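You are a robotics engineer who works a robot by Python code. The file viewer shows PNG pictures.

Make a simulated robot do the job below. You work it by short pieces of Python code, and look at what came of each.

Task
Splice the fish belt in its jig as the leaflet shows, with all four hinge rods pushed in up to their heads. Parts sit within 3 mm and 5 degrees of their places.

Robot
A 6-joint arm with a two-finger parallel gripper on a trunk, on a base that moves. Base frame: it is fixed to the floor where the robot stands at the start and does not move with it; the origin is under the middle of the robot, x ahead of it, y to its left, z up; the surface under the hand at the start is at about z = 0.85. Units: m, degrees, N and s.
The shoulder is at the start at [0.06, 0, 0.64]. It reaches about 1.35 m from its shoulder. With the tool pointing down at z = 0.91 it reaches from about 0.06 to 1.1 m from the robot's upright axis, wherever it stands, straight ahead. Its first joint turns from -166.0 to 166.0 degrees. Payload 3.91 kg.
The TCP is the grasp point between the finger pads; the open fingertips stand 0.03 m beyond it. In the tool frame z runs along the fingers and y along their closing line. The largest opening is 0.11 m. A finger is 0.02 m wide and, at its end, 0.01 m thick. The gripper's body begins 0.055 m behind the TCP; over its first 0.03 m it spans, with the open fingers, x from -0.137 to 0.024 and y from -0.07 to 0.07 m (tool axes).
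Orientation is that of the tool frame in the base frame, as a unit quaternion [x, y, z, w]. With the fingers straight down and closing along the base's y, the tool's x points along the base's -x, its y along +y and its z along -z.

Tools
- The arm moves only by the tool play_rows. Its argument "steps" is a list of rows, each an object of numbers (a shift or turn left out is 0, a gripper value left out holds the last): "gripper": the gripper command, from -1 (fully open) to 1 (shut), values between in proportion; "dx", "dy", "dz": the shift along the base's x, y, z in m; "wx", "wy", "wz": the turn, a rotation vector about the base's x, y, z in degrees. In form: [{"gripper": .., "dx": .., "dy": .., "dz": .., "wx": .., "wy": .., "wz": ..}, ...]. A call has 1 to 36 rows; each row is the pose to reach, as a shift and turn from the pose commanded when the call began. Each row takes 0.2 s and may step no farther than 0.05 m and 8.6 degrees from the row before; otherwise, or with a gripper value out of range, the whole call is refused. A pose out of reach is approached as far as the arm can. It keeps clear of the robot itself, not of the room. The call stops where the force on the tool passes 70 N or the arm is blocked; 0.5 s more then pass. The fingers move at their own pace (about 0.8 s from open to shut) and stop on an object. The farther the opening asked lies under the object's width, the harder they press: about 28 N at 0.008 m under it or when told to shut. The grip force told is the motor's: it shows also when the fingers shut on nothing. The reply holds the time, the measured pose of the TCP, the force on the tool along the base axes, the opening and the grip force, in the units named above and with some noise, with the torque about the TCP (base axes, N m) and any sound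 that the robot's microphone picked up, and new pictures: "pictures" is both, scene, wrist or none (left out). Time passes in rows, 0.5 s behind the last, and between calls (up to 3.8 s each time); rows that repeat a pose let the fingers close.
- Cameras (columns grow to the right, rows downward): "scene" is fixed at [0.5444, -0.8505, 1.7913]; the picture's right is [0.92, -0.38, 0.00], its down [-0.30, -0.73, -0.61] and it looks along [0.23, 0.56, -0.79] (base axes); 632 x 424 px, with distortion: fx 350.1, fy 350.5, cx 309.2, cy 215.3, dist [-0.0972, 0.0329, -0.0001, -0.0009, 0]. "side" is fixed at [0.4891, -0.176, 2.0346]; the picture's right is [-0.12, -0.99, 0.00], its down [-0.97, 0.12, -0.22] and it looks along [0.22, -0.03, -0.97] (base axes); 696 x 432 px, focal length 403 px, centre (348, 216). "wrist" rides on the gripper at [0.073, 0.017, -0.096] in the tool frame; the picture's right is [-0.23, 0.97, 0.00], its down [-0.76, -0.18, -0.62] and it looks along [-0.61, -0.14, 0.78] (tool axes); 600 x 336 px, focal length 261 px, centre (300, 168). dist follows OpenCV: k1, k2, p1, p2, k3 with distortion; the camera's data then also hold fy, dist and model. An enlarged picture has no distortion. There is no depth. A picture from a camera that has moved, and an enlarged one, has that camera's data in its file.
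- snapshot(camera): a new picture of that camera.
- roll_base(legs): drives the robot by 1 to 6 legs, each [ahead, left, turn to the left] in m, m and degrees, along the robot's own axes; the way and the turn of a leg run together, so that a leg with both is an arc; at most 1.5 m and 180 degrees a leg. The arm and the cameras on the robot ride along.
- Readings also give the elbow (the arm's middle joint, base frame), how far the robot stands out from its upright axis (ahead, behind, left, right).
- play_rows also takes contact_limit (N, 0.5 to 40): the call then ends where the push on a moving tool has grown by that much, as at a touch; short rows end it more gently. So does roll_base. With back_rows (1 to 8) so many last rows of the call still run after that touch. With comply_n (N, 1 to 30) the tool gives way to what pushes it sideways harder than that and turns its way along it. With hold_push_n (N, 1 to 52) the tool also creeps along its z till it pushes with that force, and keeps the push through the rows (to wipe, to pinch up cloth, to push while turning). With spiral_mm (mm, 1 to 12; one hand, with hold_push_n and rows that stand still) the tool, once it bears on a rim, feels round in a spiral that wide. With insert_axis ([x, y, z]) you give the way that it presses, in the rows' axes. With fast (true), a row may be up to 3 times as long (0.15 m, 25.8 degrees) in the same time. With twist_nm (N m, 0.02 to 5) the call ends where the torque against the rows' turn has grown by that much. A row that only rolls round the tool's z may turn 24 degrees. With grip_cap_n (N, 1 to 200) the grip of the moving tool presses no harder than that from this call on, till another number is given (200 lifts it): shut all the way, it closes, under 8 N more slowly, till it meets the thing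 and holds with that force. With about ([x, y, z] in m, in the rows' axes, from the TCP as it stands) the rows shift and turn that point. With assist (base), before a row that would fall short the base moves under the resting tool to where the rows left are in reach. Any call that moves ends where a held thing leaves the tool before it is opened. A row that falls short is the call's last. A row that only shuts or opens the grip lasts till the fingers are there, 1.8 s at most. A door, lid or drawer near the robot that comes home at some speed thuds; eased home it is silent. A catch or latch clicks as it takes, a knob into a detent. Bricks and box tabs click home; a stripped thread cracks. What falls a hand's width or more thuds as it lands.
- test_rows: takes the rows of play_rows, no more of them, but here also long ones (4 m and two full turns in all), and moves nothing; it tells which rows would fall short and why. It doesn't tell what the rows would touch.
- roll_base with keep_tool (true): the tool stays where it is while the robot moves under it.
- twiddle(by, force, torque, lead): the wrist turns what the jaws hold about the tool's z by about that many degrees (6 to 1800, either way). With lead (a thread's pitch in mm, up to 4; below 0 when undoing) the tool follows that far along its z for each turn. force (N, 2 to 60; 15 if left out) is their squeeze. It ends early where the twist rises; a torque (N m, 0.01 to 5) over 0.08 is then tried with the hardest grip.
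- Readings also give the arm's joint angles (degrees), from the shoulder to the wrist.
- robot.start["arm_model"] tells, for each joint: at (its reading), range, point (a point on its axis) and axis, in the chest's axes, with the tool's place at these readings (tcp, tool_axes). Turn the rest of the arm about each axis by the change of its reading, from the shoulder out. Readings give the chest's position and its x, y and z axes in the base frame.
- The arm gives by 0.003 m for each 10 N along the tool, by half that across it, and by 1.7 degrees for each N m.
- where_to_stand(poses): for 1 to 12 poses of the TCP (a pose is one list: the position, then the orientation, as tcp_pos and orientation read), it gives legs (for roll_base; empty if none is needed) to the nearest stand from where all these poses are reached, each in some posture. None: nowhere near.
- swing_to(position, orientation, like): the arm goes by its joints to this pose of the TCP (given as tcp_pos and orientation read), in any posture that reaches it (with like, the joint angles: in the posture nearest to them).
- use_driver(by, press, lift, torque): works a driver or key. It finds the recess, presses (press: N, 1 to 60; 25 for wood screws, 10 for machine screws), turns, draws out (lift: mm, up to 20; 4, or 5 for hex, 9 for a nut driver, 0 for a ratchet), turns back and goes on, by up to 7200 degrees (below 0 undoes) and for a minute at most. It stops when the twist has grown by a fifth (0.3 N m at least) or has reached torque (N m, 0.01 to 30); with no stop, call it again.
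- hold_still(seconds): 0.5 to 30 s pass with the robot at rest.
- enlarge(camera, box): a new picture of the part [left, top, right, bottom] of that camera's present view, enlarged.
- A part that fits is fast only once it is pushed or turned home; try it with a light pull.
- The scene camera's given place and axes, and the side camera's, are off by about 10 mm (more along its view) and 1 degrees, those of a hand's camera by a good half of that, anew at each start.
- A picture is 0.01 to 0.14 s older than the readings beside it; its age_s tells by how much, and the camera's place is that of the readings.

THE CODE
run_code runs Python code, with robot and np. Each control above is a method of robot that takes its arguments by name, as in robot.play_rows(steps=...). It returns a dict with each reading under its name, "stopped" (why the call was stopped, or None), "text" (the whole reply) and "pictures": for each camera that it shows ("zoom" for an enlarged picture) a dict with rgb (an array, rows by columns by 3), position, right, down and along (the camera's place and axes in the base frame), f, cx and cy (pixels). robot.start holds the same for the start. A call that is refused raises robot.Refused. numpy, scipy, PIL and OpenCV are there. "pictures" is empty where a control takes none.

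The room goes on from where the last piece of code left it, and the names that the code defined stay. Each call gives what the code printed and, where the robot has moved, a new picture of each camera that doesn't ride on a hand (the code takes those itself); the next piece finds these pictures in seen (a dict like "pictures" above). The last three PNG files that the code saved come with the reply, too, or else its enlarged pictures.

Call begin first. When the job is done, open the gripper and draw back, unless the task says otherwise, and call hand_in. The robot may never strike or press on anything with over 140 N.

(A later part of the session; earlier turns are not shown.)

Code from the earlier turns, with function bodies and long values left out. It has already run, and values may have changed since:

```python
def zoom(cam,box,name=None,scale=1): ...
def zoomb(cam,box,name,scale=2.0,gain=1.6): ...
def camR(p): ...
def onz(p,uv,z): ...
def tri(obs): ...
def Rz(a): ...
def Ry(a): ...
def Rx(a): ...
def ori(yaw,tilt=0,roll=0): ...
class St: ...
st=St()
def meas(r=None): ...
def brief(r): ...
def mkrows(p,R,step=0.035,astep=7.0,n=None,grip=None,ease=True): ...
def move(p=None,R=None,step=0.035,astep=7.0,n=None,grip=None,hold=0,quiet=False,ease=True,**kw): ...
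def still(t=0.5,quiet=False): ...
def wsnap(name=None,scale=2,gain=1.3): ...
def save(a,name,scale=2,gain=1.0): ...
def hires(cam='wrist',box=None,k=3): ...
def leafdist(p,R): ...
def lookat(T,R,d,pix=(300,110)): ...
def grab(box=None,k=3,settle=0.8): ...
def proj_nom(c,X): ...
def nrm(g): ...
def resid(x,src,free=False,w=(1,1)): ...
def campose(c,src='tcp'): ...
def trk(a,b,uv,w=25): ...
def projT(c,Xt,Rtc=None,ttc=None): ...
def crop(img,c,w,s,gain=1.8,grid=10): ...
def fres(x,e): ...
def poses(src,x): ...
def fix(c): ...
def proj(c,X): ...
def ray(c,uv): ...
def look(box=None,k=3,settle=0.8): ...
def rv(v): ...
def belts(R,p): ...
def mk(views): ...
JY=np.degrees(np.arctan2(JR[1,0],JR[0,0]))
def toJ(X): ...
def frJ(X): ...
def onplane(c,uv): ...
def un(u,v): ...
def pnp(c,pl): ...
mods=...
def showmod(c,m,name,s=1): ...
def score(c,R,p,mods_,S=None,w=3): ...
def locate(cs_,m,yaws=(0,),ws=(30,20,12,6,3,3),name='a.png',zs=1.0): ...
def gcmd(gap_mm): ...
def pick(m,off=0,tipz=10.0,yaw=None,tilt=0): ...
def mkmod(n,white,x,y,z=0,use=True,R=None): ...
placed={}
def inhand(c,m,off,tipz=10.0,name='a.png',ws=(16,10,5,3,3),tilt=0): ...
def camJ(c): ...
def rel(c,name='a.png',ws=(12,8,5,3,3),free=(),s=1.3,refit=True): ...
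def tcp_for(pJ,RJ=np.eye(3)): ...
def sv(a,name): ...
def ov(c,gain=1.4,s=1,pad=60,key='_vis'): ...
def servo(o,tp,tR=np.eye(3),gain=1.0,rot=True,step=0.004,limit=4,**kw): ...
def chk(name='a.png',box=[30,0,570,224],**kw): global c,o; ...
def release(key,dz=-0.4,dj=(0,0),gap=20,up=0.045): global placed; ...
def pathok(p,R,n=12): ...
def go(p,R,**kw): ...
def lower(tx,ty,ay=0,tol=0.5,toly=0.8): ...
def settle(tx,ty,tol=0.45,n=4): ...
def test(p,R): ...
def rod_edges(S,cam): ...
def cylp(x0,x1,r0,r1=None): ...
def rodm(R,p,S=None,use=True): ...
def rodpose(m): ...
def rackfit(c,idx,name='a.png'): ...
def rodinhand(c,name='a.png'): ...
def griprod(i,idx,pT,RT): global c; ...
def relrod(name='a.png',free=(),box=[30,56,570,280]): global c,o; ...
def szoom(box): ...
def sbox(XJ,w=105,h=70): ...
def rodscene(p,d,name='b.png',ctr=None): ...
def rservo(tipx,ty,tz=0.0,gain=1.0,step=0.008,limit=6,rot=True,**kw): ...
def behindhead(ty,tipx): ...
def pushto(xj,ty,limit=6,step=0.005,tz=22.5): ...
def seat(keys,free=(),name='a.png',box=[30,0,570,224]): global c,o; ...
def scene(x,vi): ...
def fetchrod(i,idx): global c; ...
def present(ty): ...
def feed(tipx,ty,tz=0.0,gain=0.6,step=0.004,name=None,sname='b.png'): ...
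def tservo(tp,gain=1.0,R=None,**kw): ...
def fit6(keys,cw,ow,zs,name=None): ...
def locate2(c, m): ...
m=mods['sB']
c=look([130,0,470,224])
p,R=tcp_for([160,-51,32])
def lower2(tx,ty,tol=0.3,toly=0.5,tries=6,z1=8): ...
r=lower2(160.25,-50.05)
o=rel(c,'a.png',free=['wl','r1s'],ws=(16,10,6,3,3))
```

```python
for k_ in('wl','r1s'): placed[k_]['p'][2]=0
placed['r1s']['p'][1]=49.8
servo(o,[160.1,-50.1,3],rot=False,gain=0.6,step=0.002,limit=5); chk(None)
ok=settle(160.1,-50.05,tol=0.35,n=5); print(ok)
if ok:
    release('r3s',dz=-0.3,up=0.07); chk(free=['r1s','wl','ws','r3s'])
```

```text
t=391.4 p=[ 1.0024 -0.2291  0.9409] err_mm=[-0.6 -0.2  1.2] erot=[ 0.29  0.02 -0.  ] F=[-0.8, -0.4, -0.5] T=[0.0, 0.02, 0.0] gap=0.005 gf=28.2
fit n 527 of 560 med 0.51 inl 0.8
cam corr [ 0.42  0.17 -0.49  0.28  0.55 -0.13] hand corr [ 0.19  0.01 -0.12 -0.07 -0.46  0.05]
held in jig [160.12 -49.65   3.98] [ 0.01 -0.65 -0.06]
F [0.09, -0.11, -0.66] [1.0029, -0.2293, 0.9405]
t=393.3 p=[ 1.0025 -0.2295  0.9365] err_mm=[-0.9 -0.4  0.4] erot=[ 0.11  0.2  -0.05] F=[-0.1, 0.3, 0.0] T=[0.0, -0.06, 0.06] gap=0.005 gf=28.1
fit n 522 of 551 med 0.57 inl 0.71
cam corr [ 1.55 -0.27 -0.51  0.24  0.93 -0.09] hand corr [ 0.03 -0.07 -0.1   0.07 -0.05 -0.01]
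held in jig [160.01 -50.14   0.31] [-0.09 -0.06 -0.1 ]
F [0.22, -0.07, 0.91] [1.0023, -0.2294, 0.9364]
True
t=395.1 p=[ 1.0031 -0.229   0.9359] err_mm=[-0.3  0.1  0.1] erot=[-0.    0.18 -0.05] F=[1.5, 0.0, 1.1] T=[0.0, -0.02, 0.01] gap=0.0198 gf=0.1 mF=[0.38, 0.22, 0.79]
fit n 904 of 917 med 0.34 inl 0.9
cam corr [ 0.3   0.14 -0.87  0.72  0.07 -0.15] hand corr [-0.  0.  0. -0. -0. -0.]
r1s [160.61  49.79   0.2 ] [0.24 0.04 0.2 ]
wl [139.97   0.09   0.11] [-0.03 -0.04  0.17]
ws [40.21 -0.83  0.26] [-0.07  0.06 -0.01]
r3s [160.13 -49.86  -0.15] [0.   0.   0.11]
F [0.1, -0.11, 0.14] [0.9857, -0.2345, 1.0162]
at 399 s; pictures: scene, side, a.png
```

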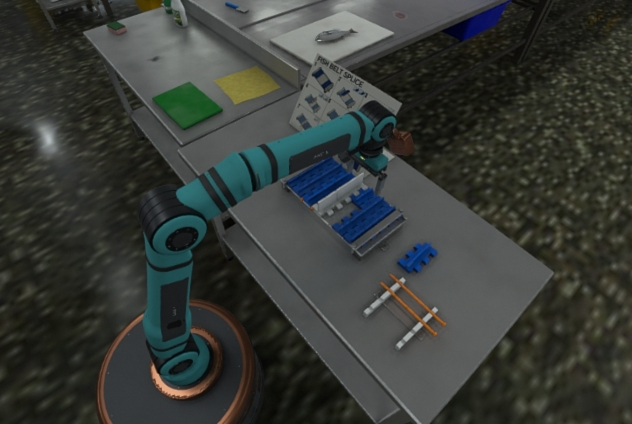

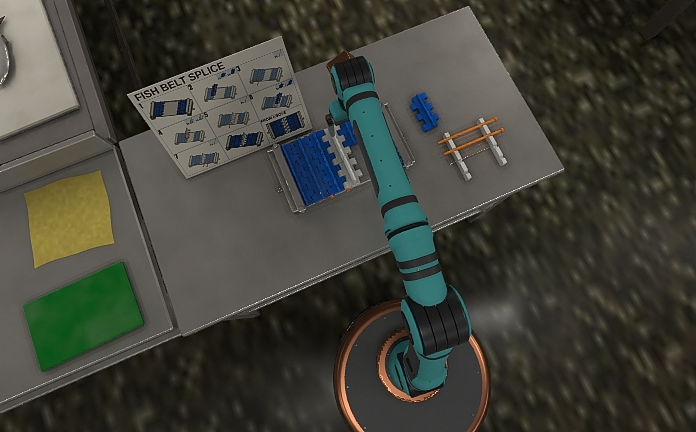

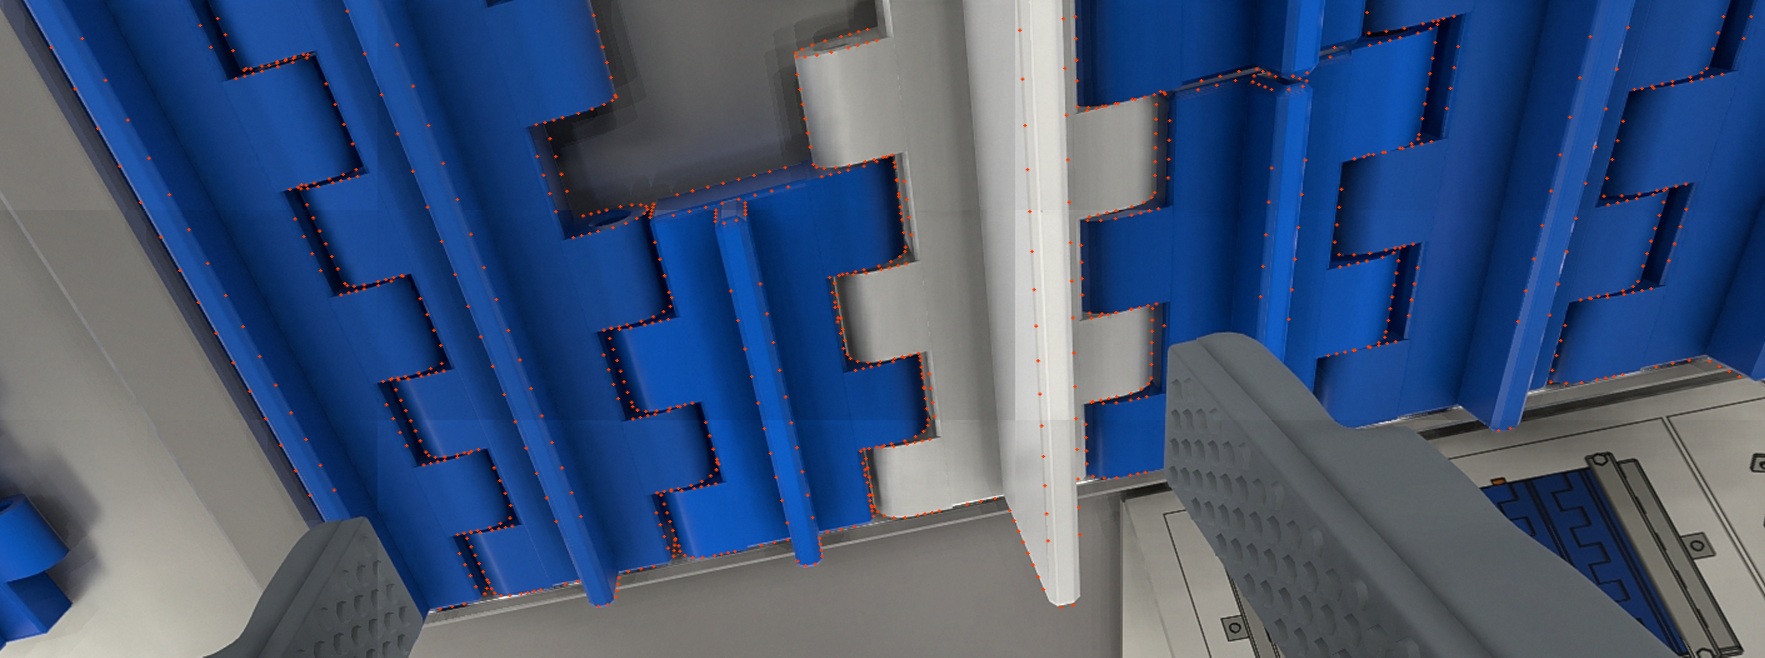

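```python
move(frJ([40,-40,125]),ori(JY,0),quiet=True); chk(None,free=['r1l','wl','ws','r3s'])
m=mods['lB']
p=m['c']+[0,0,0.15]-Rz(m['yaw'])@[0.02,0,0]
go(p+[0,0,0.02],ori(m['yaw'],0),grip=-1,quiet=True); go(p,st.R)
c=look([130,0,470,224]); locate2(c,m)
```

```text
fit n 1417 of 1462 med 0.34 inl 0.89
cam corr [-0.78 -0.04 -0.78  0.07  0.22 -0.02] hand corr [0. 0. 0. 0. 0. 0.]
r1l [60.55 50.09  0.21] [0.37 0.24 0.36]
wl [139.98   0.04   0.18] [-0.03 -0.04  0.05]
ws [40.21 -0.94  0.41] [-0.07  0.06  0.06]
r3s [160.85 -50.12  -0.74] [0.   0.   0.02]
F [0.29, -0.04, -0.22] [0.8875, -0.2542, 1.0232]
t=404.9 p=[ 1.0398 -0.4811  1.0075] err_mm=[-0.5 -0.8 -0.5] erot=[ 0.58 -0.07  0.15] F=[-0.3, 0.5, -0.4] T=[-0.01, 0.02, 0.0] gap=0.1096 gf=0.1
centroid shift [-5.3 -2.2  4. ]
-10 [ -0.2559  -2.3108  -0.3682 -15.1554] 0.11
0 [ 6.9884  2.3516 -0.6701  1.1265] 0.18
10 [ 9.9324  1.5495 -0.5046  9.1134] 0.82
located [ 1.0647 -0.4778  0.8575] 18.253287434410645
at 406 s; pictures: scene, side, a.png
```

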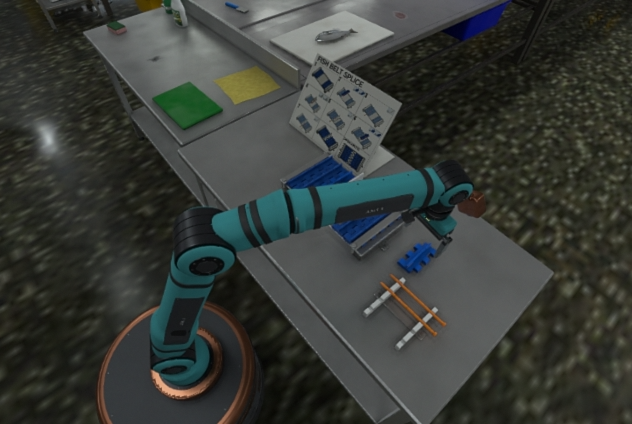

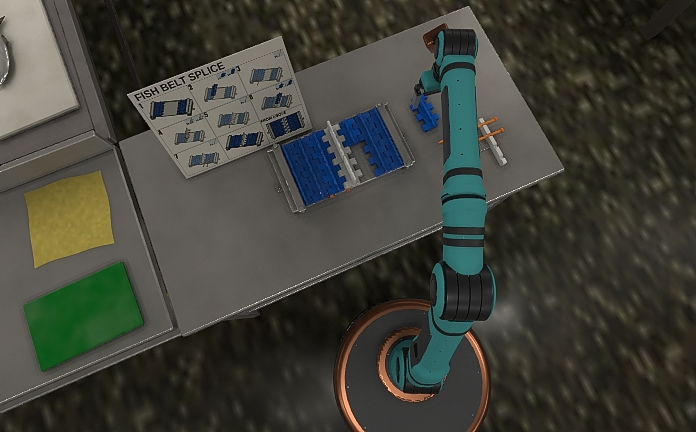

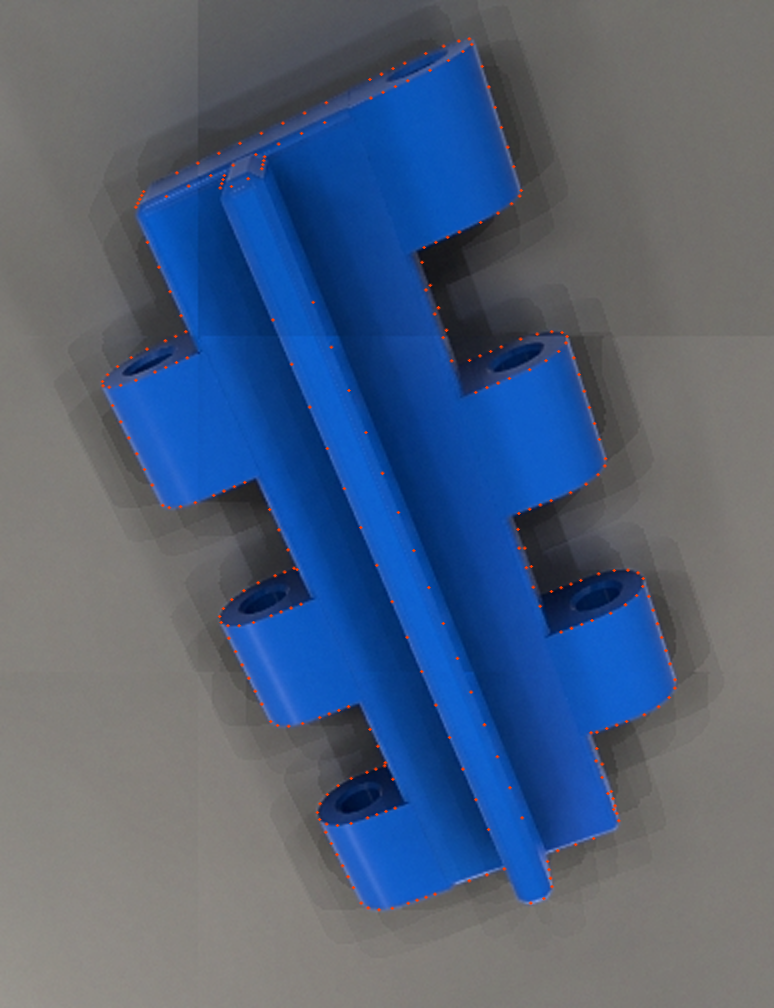

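```python
placed['r3s']['p']=np.array([160.2,-49.9,0.]); placed['ws']['p'][2]=0.1
r=pick(m,off=-2)
assert not r['stopped']
move(st.p+[0,0,0.03],step=0.01)
c=look([130,0,470,224]); inhand(c,m,-2)
go(st.p+[0,0,0.10],st.R,quiet=True)
p,R=tcp_for([58,-51,90]); go(p,R)
p,R=tcp_for([57.5,-50.5,33]); go(p,R,step=0.015,contact_limit=5)
chk('b.png')
```

```text
t=407.1 p=[ 1.062  -0.4789  0.926 ] err_mm=[-0.8 -0.5 -1.5] erot=[ 0.24 -0.08 -0.06] F=[1.0, -0.1, -1.0] T=[0.02, 0.01, 0.01] gap=0.0265 gf=0.0
t=408.9 p=[ 1.0636 -0.4795  0.8962] err_mm=[ 0.8 -1.1 -1.3] erot=[ 0.24 -0.08 -0.06] F=[-0.4, -0.5, -0.5] T=[0.01, 0.02, -0.02] gap=0.0265 gf=0.0
t=410.1 p=[ 1.0636 -0.4795  0.8959] err_mm=[ 0.8 -1.1 -1.6] erot=[ 0.24 -0.08 -0.06] F=[-0.1, -0.1, 0.2] T=[-0.05, 0.01, 0.0] gap=0.0052 gf=28.7 mF=[0.01, -0.07, 0.52]
t=411.6 p=[ 1.0622 -0.4774  0.9265] err_mm=[-0.6  1.  -1. ] erot=[ 0.36 -0.06 -0.06] F=[-0.3, 0.3, -1.4] T=[0.03, -0.01, 0.04] gap=0.0052 gf=28.0
fit n 141 of 146 med 0.39 inl 0.88
inhand [-0.8624  0.0577  1.1228 -0.0195  0.1543  0.0883] [0.066  0.0429 0.1663 0.1487 0.167  0.0539]
t=416.9 p=[ 0.9044 -0.2597  1.0253] err_mm=[-0.6 -0.2 -0.7] erot=[ 0.15  0.29 -0.04] F=[-0.5, -0.4, -0.9] T=[0.01, -0.05, -0.01] gap=0.0052 gf=27.5
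t=419.7 p=[ 0.9055 -0.2587  0.9708] err_mm=[1.2 0.5 1.8] erot=[ 0.13  0.4  -0.04] F=[-0.4, 1.0, -0.8] T=[-0.02, 0.03, 0.0] gap=0.0052 gf=28.9
fit n 888 of 930 med 0.47 inl 0.85
cam corr [-0.31  0.41 -0.33  0.33  0.85  0.32] hand corr [-0.07 -0.05  0.19 -0.27  0.23 -0.2 ]
held in jig [ 57.83 -49.85  34.27] [ 0.03  0.64 -0.2 ]
F [0.0, -0.11, -0.69] [0.9056, -0.2586, 0.9709]
at 421 s; pictures: scene, side, a.png, b.png
```

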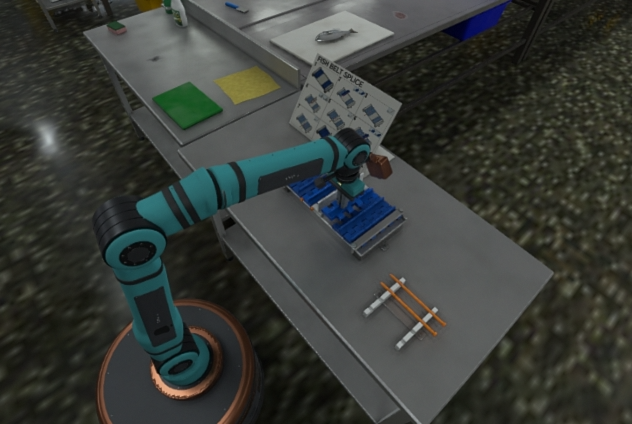

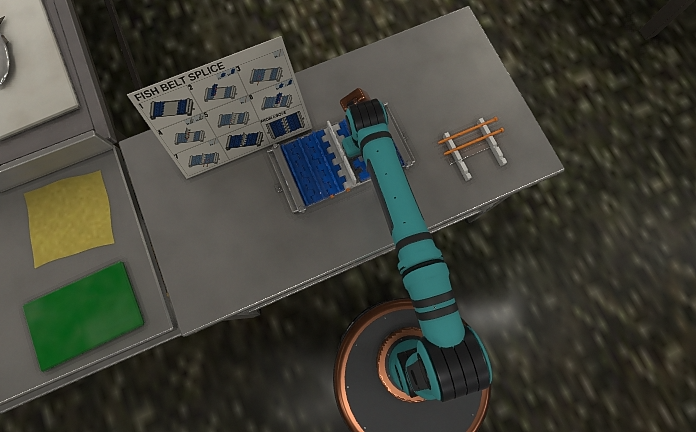

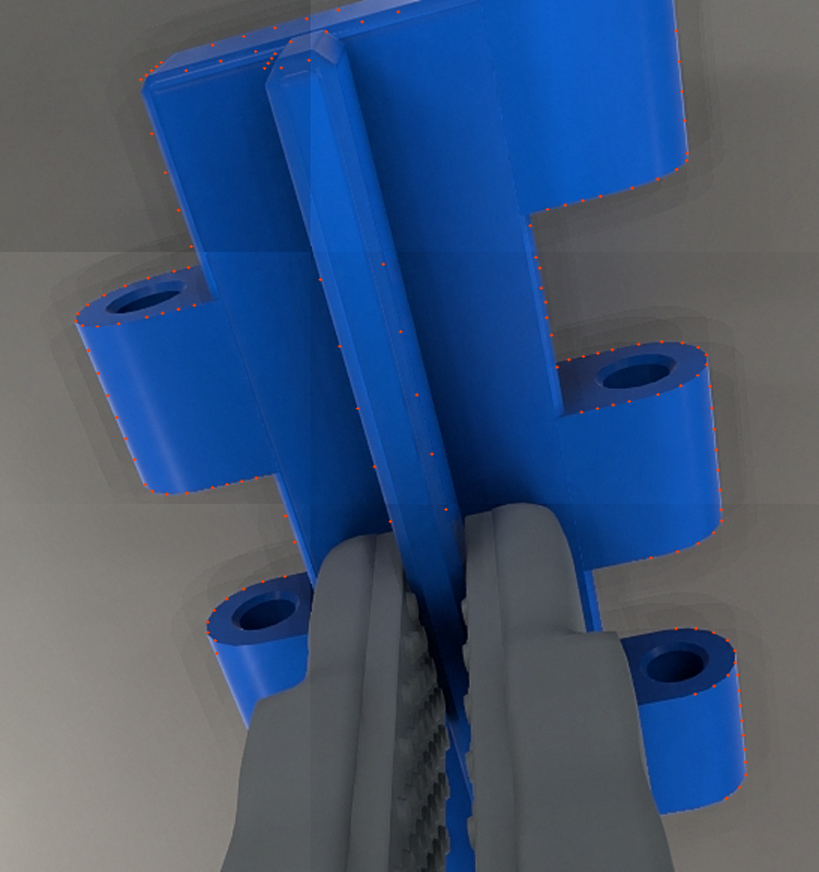

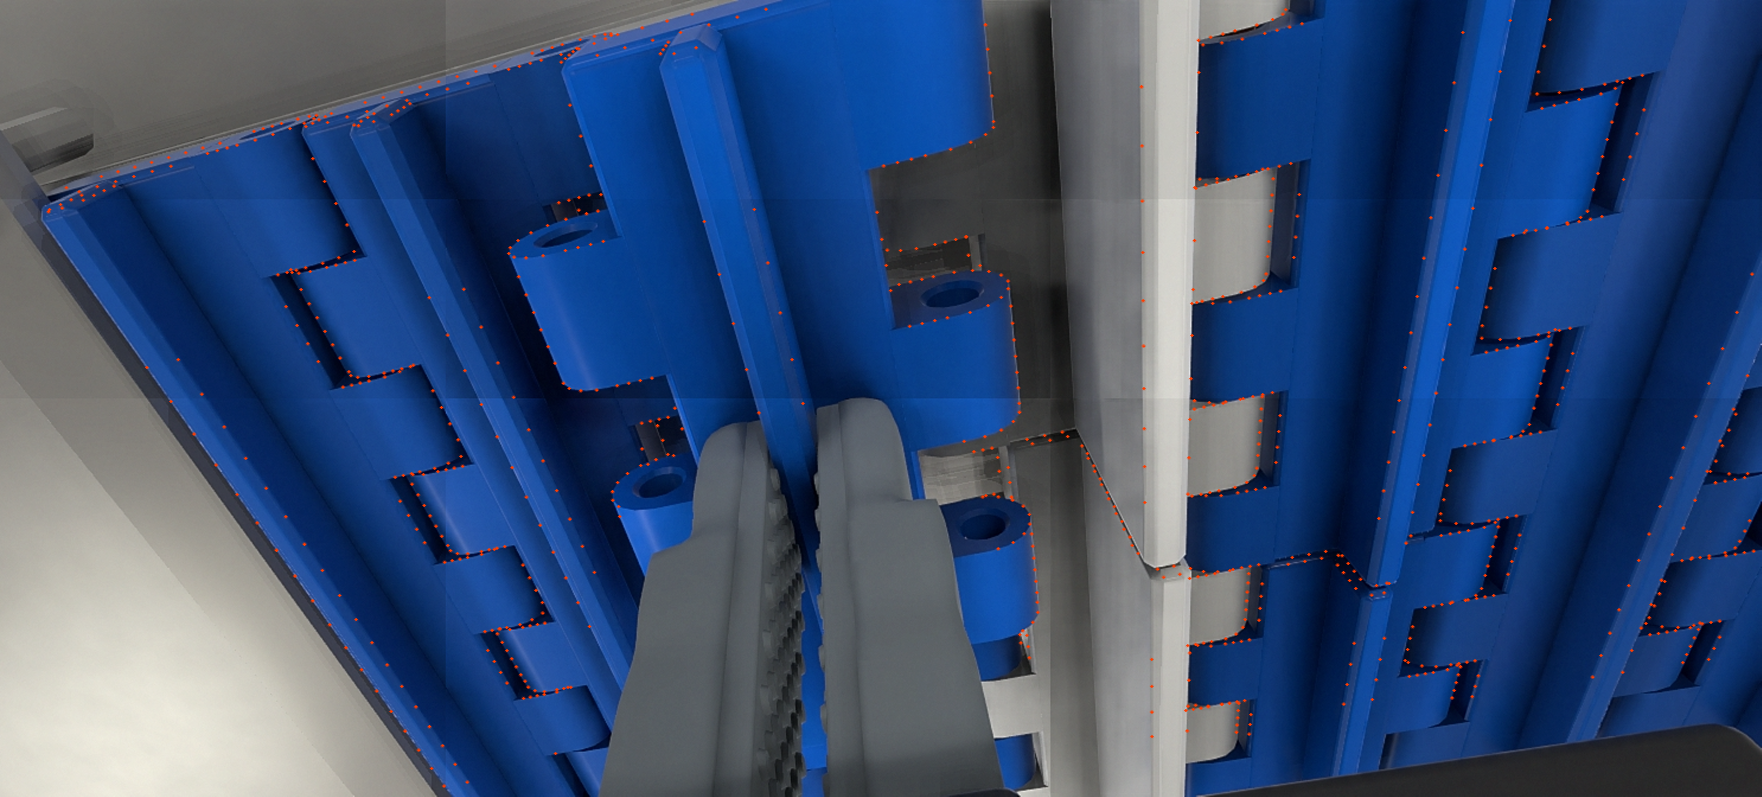

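```python
servo(o,[58.8,-50.3,22]); chk(None)
r=lower2(60.0,-50.3,tol=0.3,toly=0.45)
```

```text
t=422.0 p=[ 0.9052 -0.2582  0.9579] err_mm=[0.2 1.2 1.2] erot=[ 0.32  0.26 -0.23] F=[-0.2, 0.0, -0.4] T=[-0.03, 0.05, 0.0] gap=0.0052 gf=27.8
fit n 770 of 822 med 0.5 inl 0.84
cam corr [ 1.01 -0.44  0.09 -0.41  2.05 -0.06] hand corr [ 0.03  0.02 -0.05  0.08 -0.03  0.03]
held in jig [ 59.24 -50.94  21.37] [ 0.13 -0.04 -0.18]
F [0.16, 0.1, -0.91] [0.9052, -0.2582, 0.9579]
t=423.5 p=[ 0.9056 -0.2592  0.954 ] err_mm=[ 0.1 -0.7  0.9] erot=[ 0.03 -0.03  0.05] F=[-0.6, -0.1, -0.3] T=[0.01, -0.01, 0.01] gap=0.0052 gf=27.3
fit n 714 of 773 med 0.53 inl 0.85
cam corr [ 0.59  0.78 -0.47  0.87  1.52  0.33] hand corr [ 0.01  0.05 -0.01 -0.03  0.03 -0.01]
held in jig [ 59.47 -50.15  17.65] [-0.22 -0.29  0.31]
F [-0.22, 0.32, -0.52] [0.9056, -0.2592, 0.9543]
t=424.9 p=[ 0.9058 -0.2599  0.9544] err_mm=[-0.2 -1.4  1.1] erot=[0.34 0.29 0.23] F=[0.3, 0.5, -0.6] T=[-0.04, 0.0, 0.03] gap=0.0052 gf=27.8
fit n 728 of 791 med 0.52 inl 0.85
cam corr [ 0.8   0.04 -0.01 -0.71  1.97  0.35] hand corr [ 0.   -0.01  0.01 -0.03 -0.02 -0.03]
held in jig [ 59.81 -50.77  18.1 ] [0.07 0.14 0.29]
F [-0.07, -0.01, -0.85] [0.9057, -0.2599, 0.9544]
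t=426.3 p=[ 0.9059 -0.2605  0.9533] err_mm=[-0.  -2.3  0.3] erot=[-0.04 -0.03 -0.05] F=[0.5, 0.5, -1.1] T=[-0.01, -0.03, 0.01] gap=0.0052 gf=27.9
fit n 722 of 783 med 0.54 inl 0.85
cam corr [ 0.42  0.68  0.27  0.17  1.63 -0.19] hand corr [ 0.05 -0.   -0.07 -0.22 -0.08 -0.08]
held in jig [ 59.54 -50.9   17.5 ] [-0.47 -0.25 -0.29]
F [-0.11, 0.12, -0.48] [0.906, -0.2605, 0.9534]
t=427.7 p=[ 0.9075 -0.2598  0.9542] err_mm=[ 1.2 -1.8  0.9] erot=[ 0.12  0.27 -0.24] F=[0.4, -0.1, 0.2] T=[0.0, 0.01, -0.02] gap=0.0052 gf=28.2
fit n 728 of 792 med 0.51 inl 0.84
cam corr [0.2  0.64 0.33 0.1  2.08 0.03] hand corr [-0.01 -0.06  0.    0.18  0.03  0.04]
held in jig [ 60.51 -50.76  17.94] [ 0.01  0.21 -0.25]
F [0.07, 0.05, -1.29] [0.9074, -0.2598, 0.9542]
t=429.0 p=[ 0.907  -0.2588  0.9539] err_mm=[ 1.2 -1.   0.7] erot=[0.47 0.22 0.08] F=[-0.1, -0.9, -1.5] T=[0.0, -0.01, -0.01] gap=0.0052 gf=27.9
fit n 728 of 787 med 0.51 inl 0.84
cam corr [ 0.38  0.07  0.13 -0.13  2.76  0.36] hand corr [-0.08  0.09  0.13  0.17  0.09  0.08]
held in jig [ 60.11 -50.65  17.52] [0.57 0.06 0.34]
F [-0.1, -0.08, -0.73] [0.907, -0.2589, 0.954]
t=431.2 p=[ 0.9055 -0.2583  0.9457] err_mm=[-0.2 -0.6  2.1] erot=[0.48 0.1  0.08] F=[0.5, -0.4, -0.5] T=[0.0, -0.02, -0.04] gap=0.0052 gf=27.8
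fit n 641 of 706 med 0.55 inl 0.81
cam corr [ 0.62 -0.43 -1.65  1.39  0.87  1.45] hand corr [-0.05  0.04 -0.07  0.03  0.22  0.03]
held in jig [ 59.91 -49.18   7.41] [0.8  0.1  0.43]
F [0.06, -0.73, -1.07] [0.9055, -0.2581, 0.9456]
at 432 s; pictures: scene, side, a.png
```

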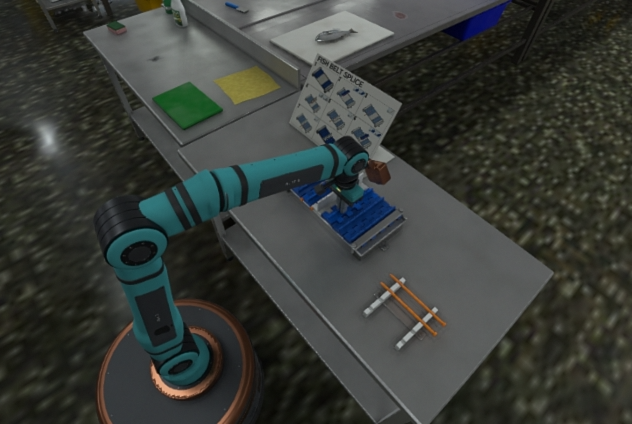

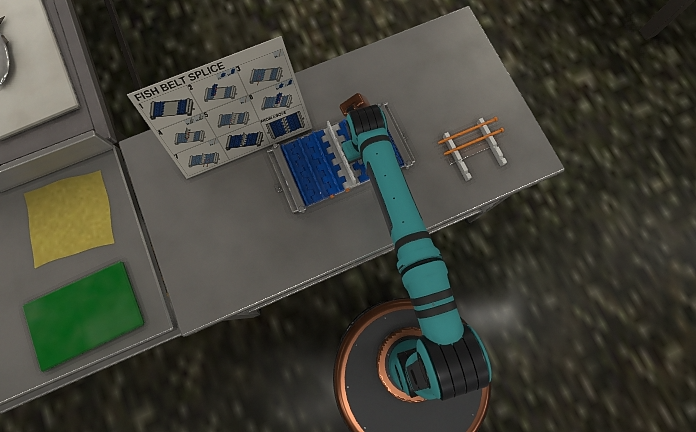

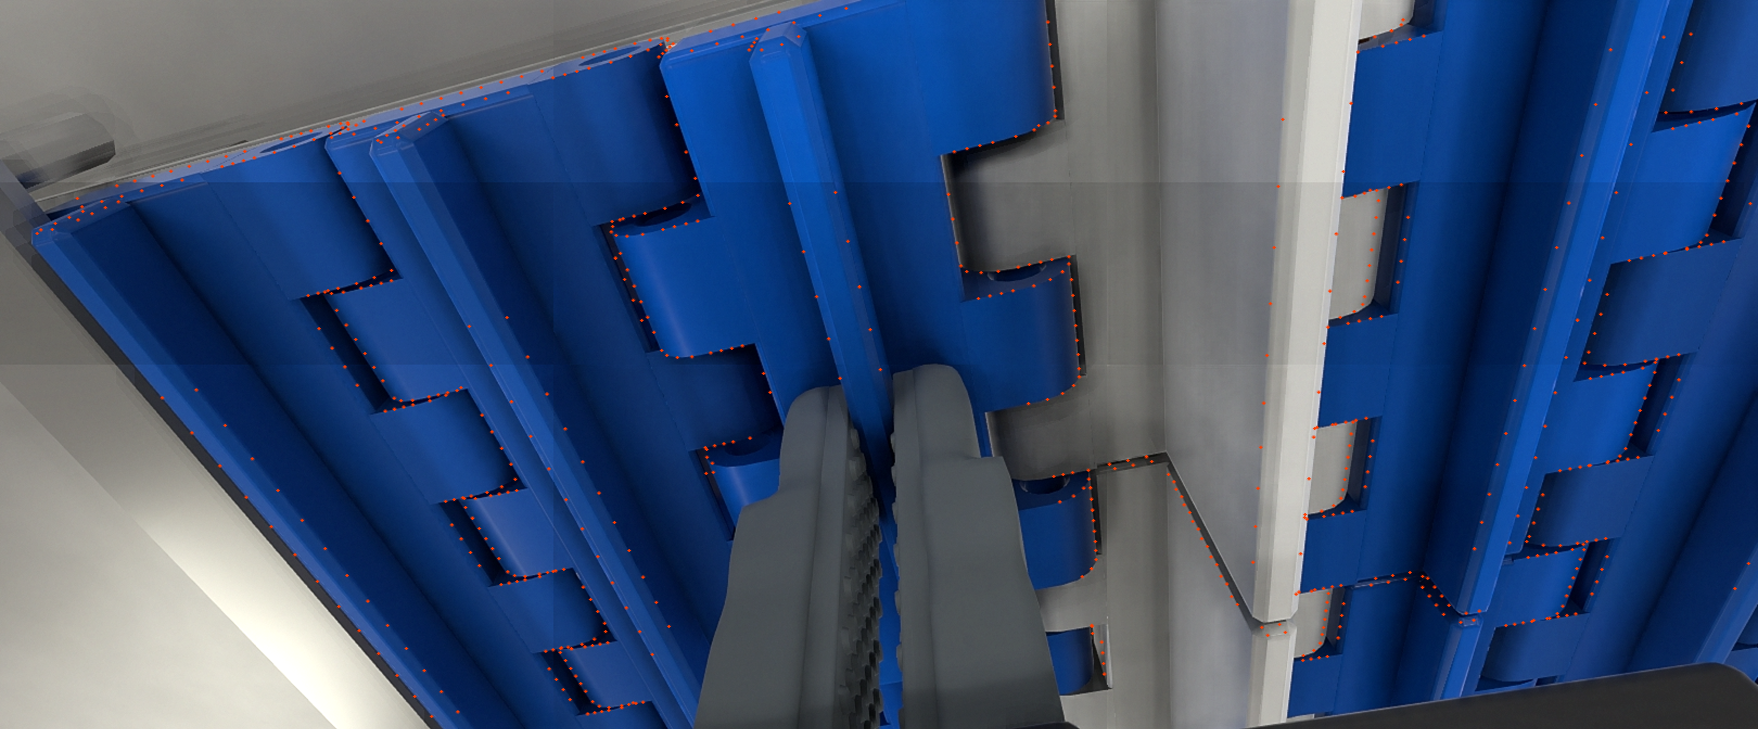

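```python
o=rel(c,None,free=['ws','wl'],ws=(16,10,6,3,3))
for k_ in('wl','ws'): placed[k_]['p'][2]=0
servo(o,[60.0,-50.0,3],gain=0.6,step=0.002,limit=5); chk(None,free=['ws'])
ok=settle(60.0,-50.0,tol=0.4,n=5); print(ok)
if ok:
    release('r3l',dz=-0.2,up=0.07); chk(free=['r1l','wl','ws','r3s','r3l'])
```

```text
fit n 656 of 712 med 0.45 inl 0.83
cam corr [ 0.84  0.73 -1.44 -0.91  1.84  0.09] hand corr [-0.02 -0.    0.03  0.02  0.01  0.01]
wl [140.41   1.07   0.09] [-0.03 -0.04  0.32]
ws [40.25 -0.14  0.32] [-0.07  0.06  0.14]
held in jig [ 59.86 -48.72   7.58] [0.58 0.21 0.3 ]
t=433.3 p=[ 0.9057 -0.2581  0.9393] err_mm=[-0.2  0.1  0.2] erot=[0.7  0.08 0.38] F=[0.3, 0.7, -0.5] T=[0.02, -0.01, 0.02] gap=0.0052 gf=28.3
fit n 640 of 694 med 0.46 inl 0.8
cam corr [ 0.55  0.15 -0.42 -0.73  2.09 -0.3 ] hand corr [ 0.1  -0.11 -0.11 -0.07 -0.36 -0.03]
ws [40.58  0.26 -0.14] [-0.07  0.06 -0.32]
held in jig [ 59.72 -49.71   2.65] [ 0.27 -0.38  0.34]
F [0.13, 0.18, -0.85] [0.9057, -0.2581, 0.9394]
t=435.1 p=[ 0.9062 -0.2595  0.9374] err_mm=[-0.1 -1.4  0.7] erot=[0.25 0.1  0.04] F=[-0.7, 0.6, -1.2] T=[0.0, 0.0, 0.03] gap=0.0052 gf=28.1
fit n 611 of 666 med 0.45 inl 0.78
cam corr [ 0.64  0.83 -0.36  0.48  2.54  0.05] hand corr [-0.21  0.16  0.27  0.1   0.37  0.07]
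held in jig [ 59.28 -50.35   0.84] [-0.02  0.4  -0.08]
F [-0.05, 0.22, -0.42] [0.9063, -0.2595, 0.9374]
t=436.4 p=[ 0.9064 -0.2595  0.9373] err_mm=[-0.1 -1.7  1.4] erot=[ 0.15  0.39 -0.02] F=[-1.0, -0.2, 1.5] T=[-0.07, 0.2, 0.01] gap=0.0052 gf=28.6
fit n 617 of 674 med 0.49 inl 0.79
cam corr [ 0.25  0.21  0.2   0.72  2.16 -0.63] hand corr [ 0.07  0.   -0.04  0.07 -0.25  0.  ]
held in jig [ 59.98 -50.29   0.53] [ 0.04  0.41 -0.07]
F [-0.48, -0.47, 2.42] [0.907, -0.2585, 0.9366]
True
t=438.2 p=[ 0.9083 -0.2587  0.9358] err_mm=[ 1.8 -0.9  0.1] erot=[ 0.3   0.17 -0.  ] F=[-0.4, 0.2, 0.0] T=[0.02, 0.0, 0.01] gap=0.0202 gf=0.0 mF=[-0.45, -0.02, 1.47]
fit n 1492 of 1540 med 0.38 inl 0.88
cam corr [ 0.36  0.3  -0.85  0.05 -0.03  0.39] hand corr [-0. -0. -0.  0. -0.  0.]
r1l [60.46 50.11  0.32] [0.37 0.24 0.5 ]
wl [140.07   0.67   0.11] [-0.03 -0.04  0.04]
ws [40.38  0.34 -0.28] [-0.07  0.06  0.39]
r3s [160.41 -50.05  -0.3 ] [0.   0.   0.26]
r3l [ 60.78 -50.31  -0.25] [0.   0.   0.05]
F [-0.04, -0.07, 0.31] [0.8848, -0.2644, 1.0171]
at 442 s; pictures: scene, side, a.png
```

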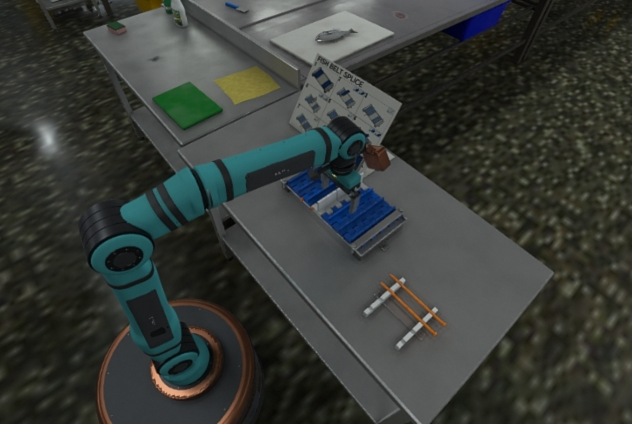

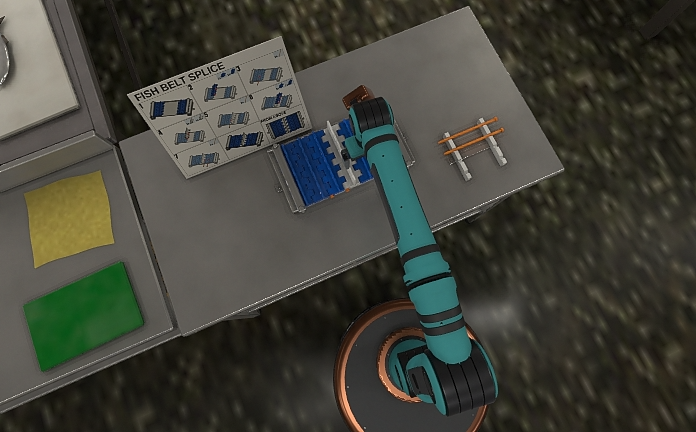

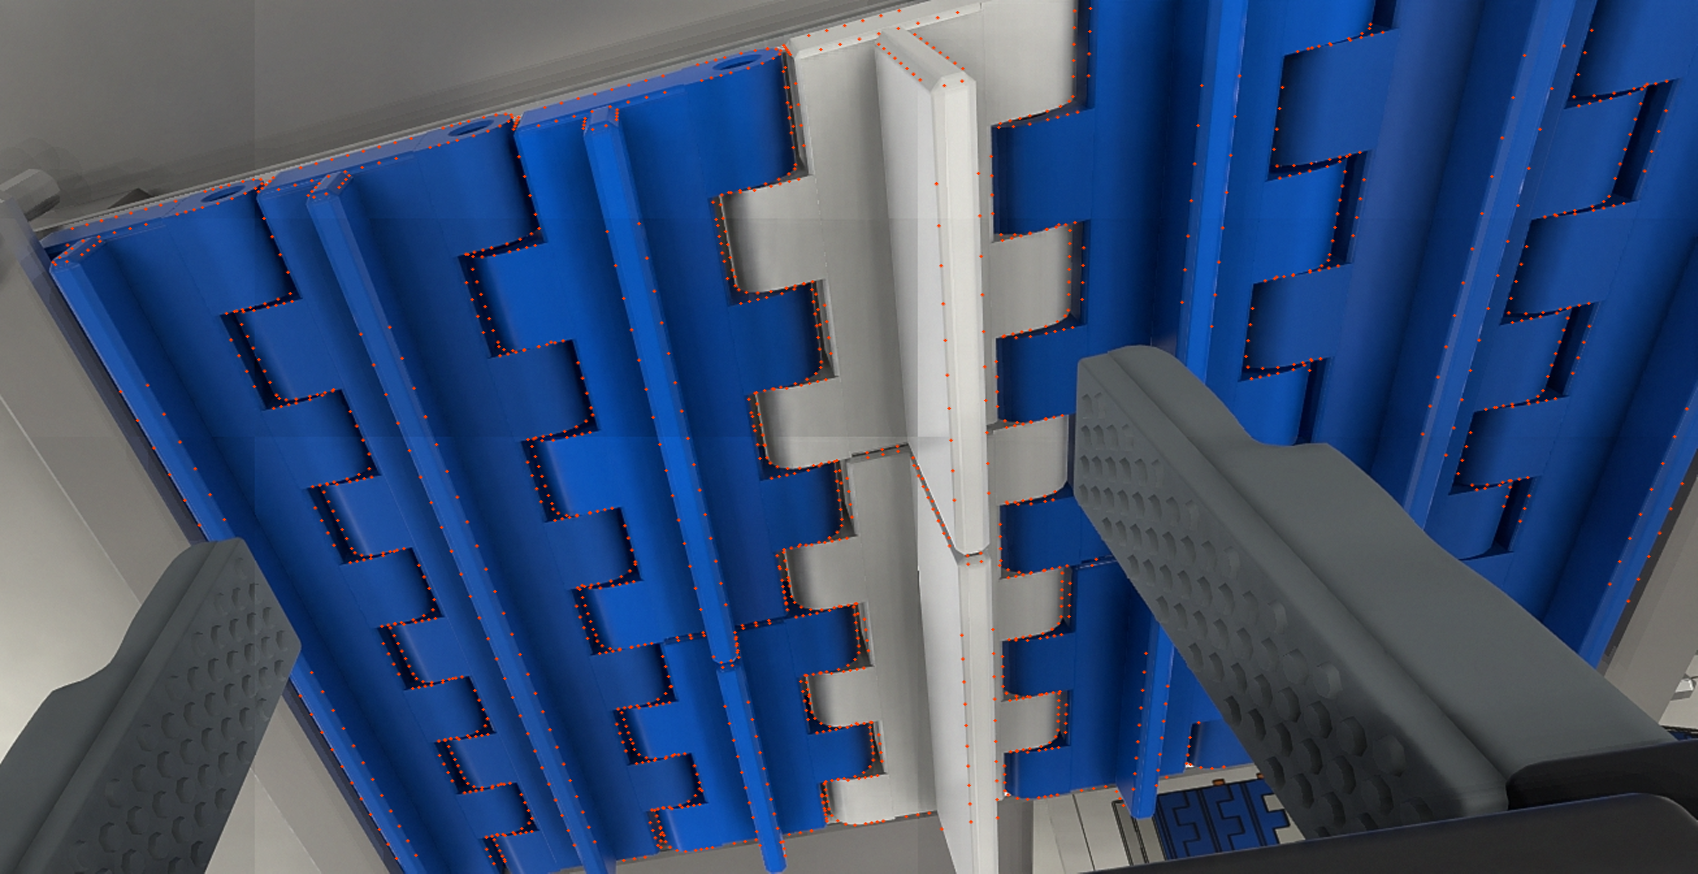

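```python
for k_ in('wl','ws','r1l','r3s','r3l'): placed[k_]['p'][2]=0
placed['rod1']['p'][0]=0.5; placed['rod2']['p'][0]=0.5
fetchrod(1,[0,1])
```

```text
every row is in reach
t=450.8 p=[ 0.9517 -0.6447  0.9193] err_mm=[0.5 1.  0.9] erot=[-0.04  0.33  0.19] F=[0.0, 0.0, 0.2] T=[-0.01, -0.02, 0.01] gap=0.0244 gf=0.0
fit n 200 of 203 med 0.25 inl 0.99
corr [-0.02 -1.1   0.84 -1.13 -0.42  0.16]
[ 0.3466 -0.8208 25.9231] [-0.1852  0.3448  0.1624]
t=453.2 p=[ 0.9497 -0.6447  0.8916] err_mm=[-1.2  0.1 -0.9] erot=[0.18 0.24 0.33] F=[0.7, -0.3, -0.3] T=[0.01, -0.03, 0.02] gap=0.0244 gf=0.0
t=454.4 p=[ 0.9497 -0.6451  0.892 ] err_mm=[-1.2 -0.3 -0.5] erot=[0.11 0.29 0.44] F=[1.0, 0.2, 0.0] T=[0.01, -0.02, 0.0] gap=0.0057 gf=27.9 mF=[0.27, 0.09, -0.04]
fit n 116 of 148 med 0.34 inl 0.84
corr [ 0.88 -0.27  0.74 -0.4  -0.2  -0.03]
[-0.1219  0.1301 -0.4475] [ 0.265  -0.0575  0.2186]
t=456.7 p=[ 0.952  -0.6456  0.9049] err_mm=[ 1.1 -0.8  0.4] erot=[0.11 0.29 0.44] F=[-0.2, -0.8, 0.2] T=[0.0, 0.0, 0.01] gap=0.0057 gf=27.7
t=458.0 p=[ 0.951  -0.6438  0.9531] err_mm=[ 0.1  1.  -1.4] erot=[0.11 0.29 0.44] F=[0.1, 0.2, -0.2] T=[-0.04, 0.01, 0.01] gap=0.0057 gf=28.0
fit n 47 of 60 med 0.6 inl 0.74
rod corr [-0.09  0.22  0.26  0.12  0.03] tip in tool [-117.92   -0.07   76.17] grip [ 0.05  0.15 20.32]
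at 459 s; pictures: scene, side, a.png, b.png
```

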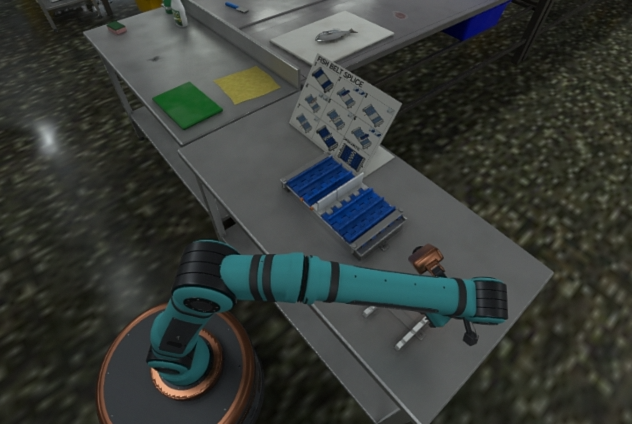

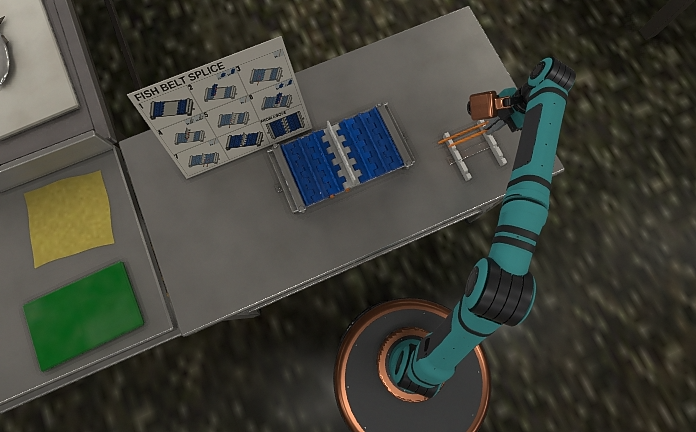

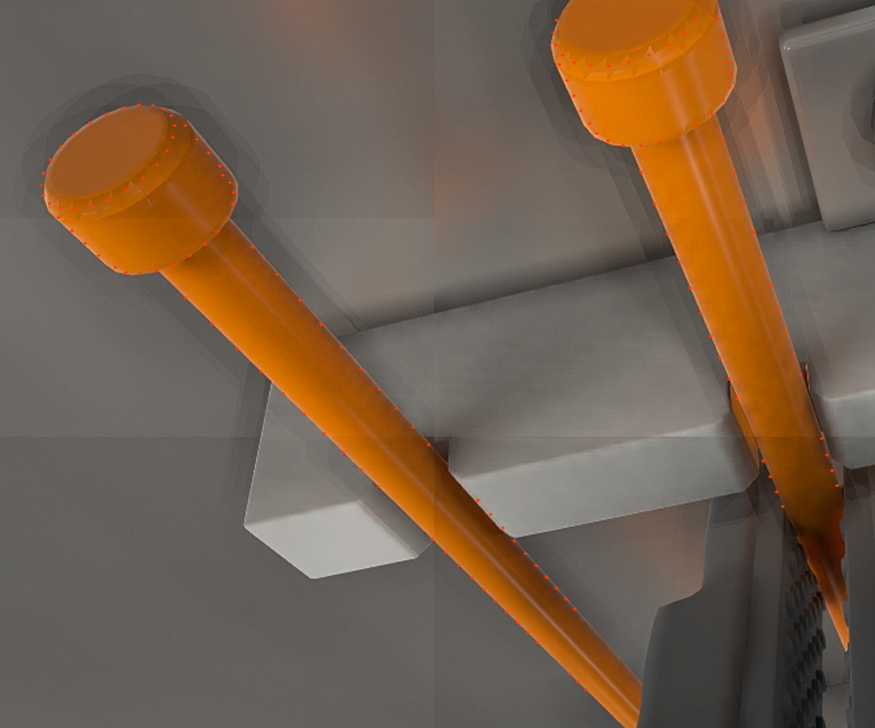

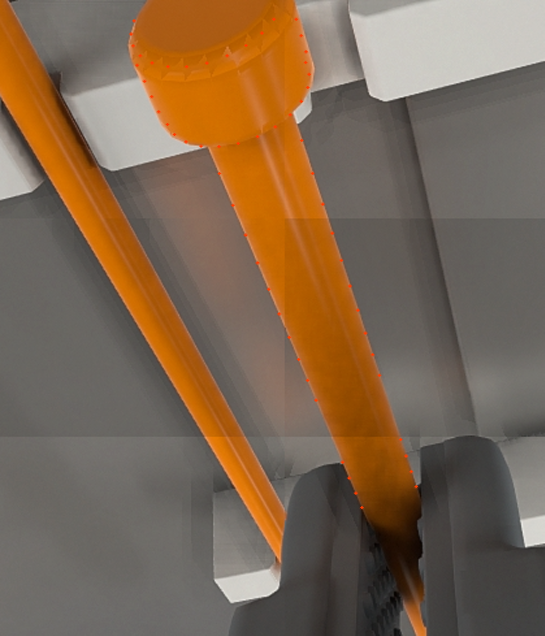

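```python
f=present(-25.0)
```

```text
t=468.3 p=[ 0.6992 -0.2942  0.9155] err_mm=[0.9 0.1 0. ] erot=[ 0.12  0.14 -0.03] F=[-0.1, 0.6, 0.2] T=[0.0, -0.01, 0.01] gap=0.0057 gf=28.1
fit n 86 of 93 med 0.43 inl 0.87
cam corr [-1.04 -0.39 -0.16  0.22  0.18 -0.18] hand corr [0. 0. 0. 0. 0. 0.]
tip [-12.63 -25.26  -0.31] grip [-143.15  -25.2    -0.2 ] yaw -0.03 pitch up -0.04
F [ 0.26  0.34 -0.19] [-8.1, -22.6, 0.0, 128.3, 4.8, 49.3, -10.7]
t=470.5 p=[ 0.7059 -0.2919  0.9155] err_mm=[-0.6 -0.2 -0.2] erot=[ 0.12  0.07 -0.06] F=[0.6, 0.9, 0.8] T=[0.0, 0.02, -0.01] gap=0.0057 gf=28.2
fit n 94 of 99 med 0.49 inl 0.85
cam corr [-0.8   0.05 -0.09  0.1   0.07  0.28] hand corr [0. 0. 0. 0. 0. 0.]
tip [ -4.29 -24.63  -0.07] grip [-134.81  -24.66    0.03] yaw 0.01 pitch up -0.04
F [ 0.23  0.07 -0.05] [-8.4, -21.8, 0.0, 127.7, 4.7, 49.0, -10.3]
scene: n 41 x range [-196.  -16.] dz(eq) at ends [-0.13 -0.03] rms 0.07 1mm y = 1.85 mm z
at 471 s; pictures: scene, side, a.png, b.png
```

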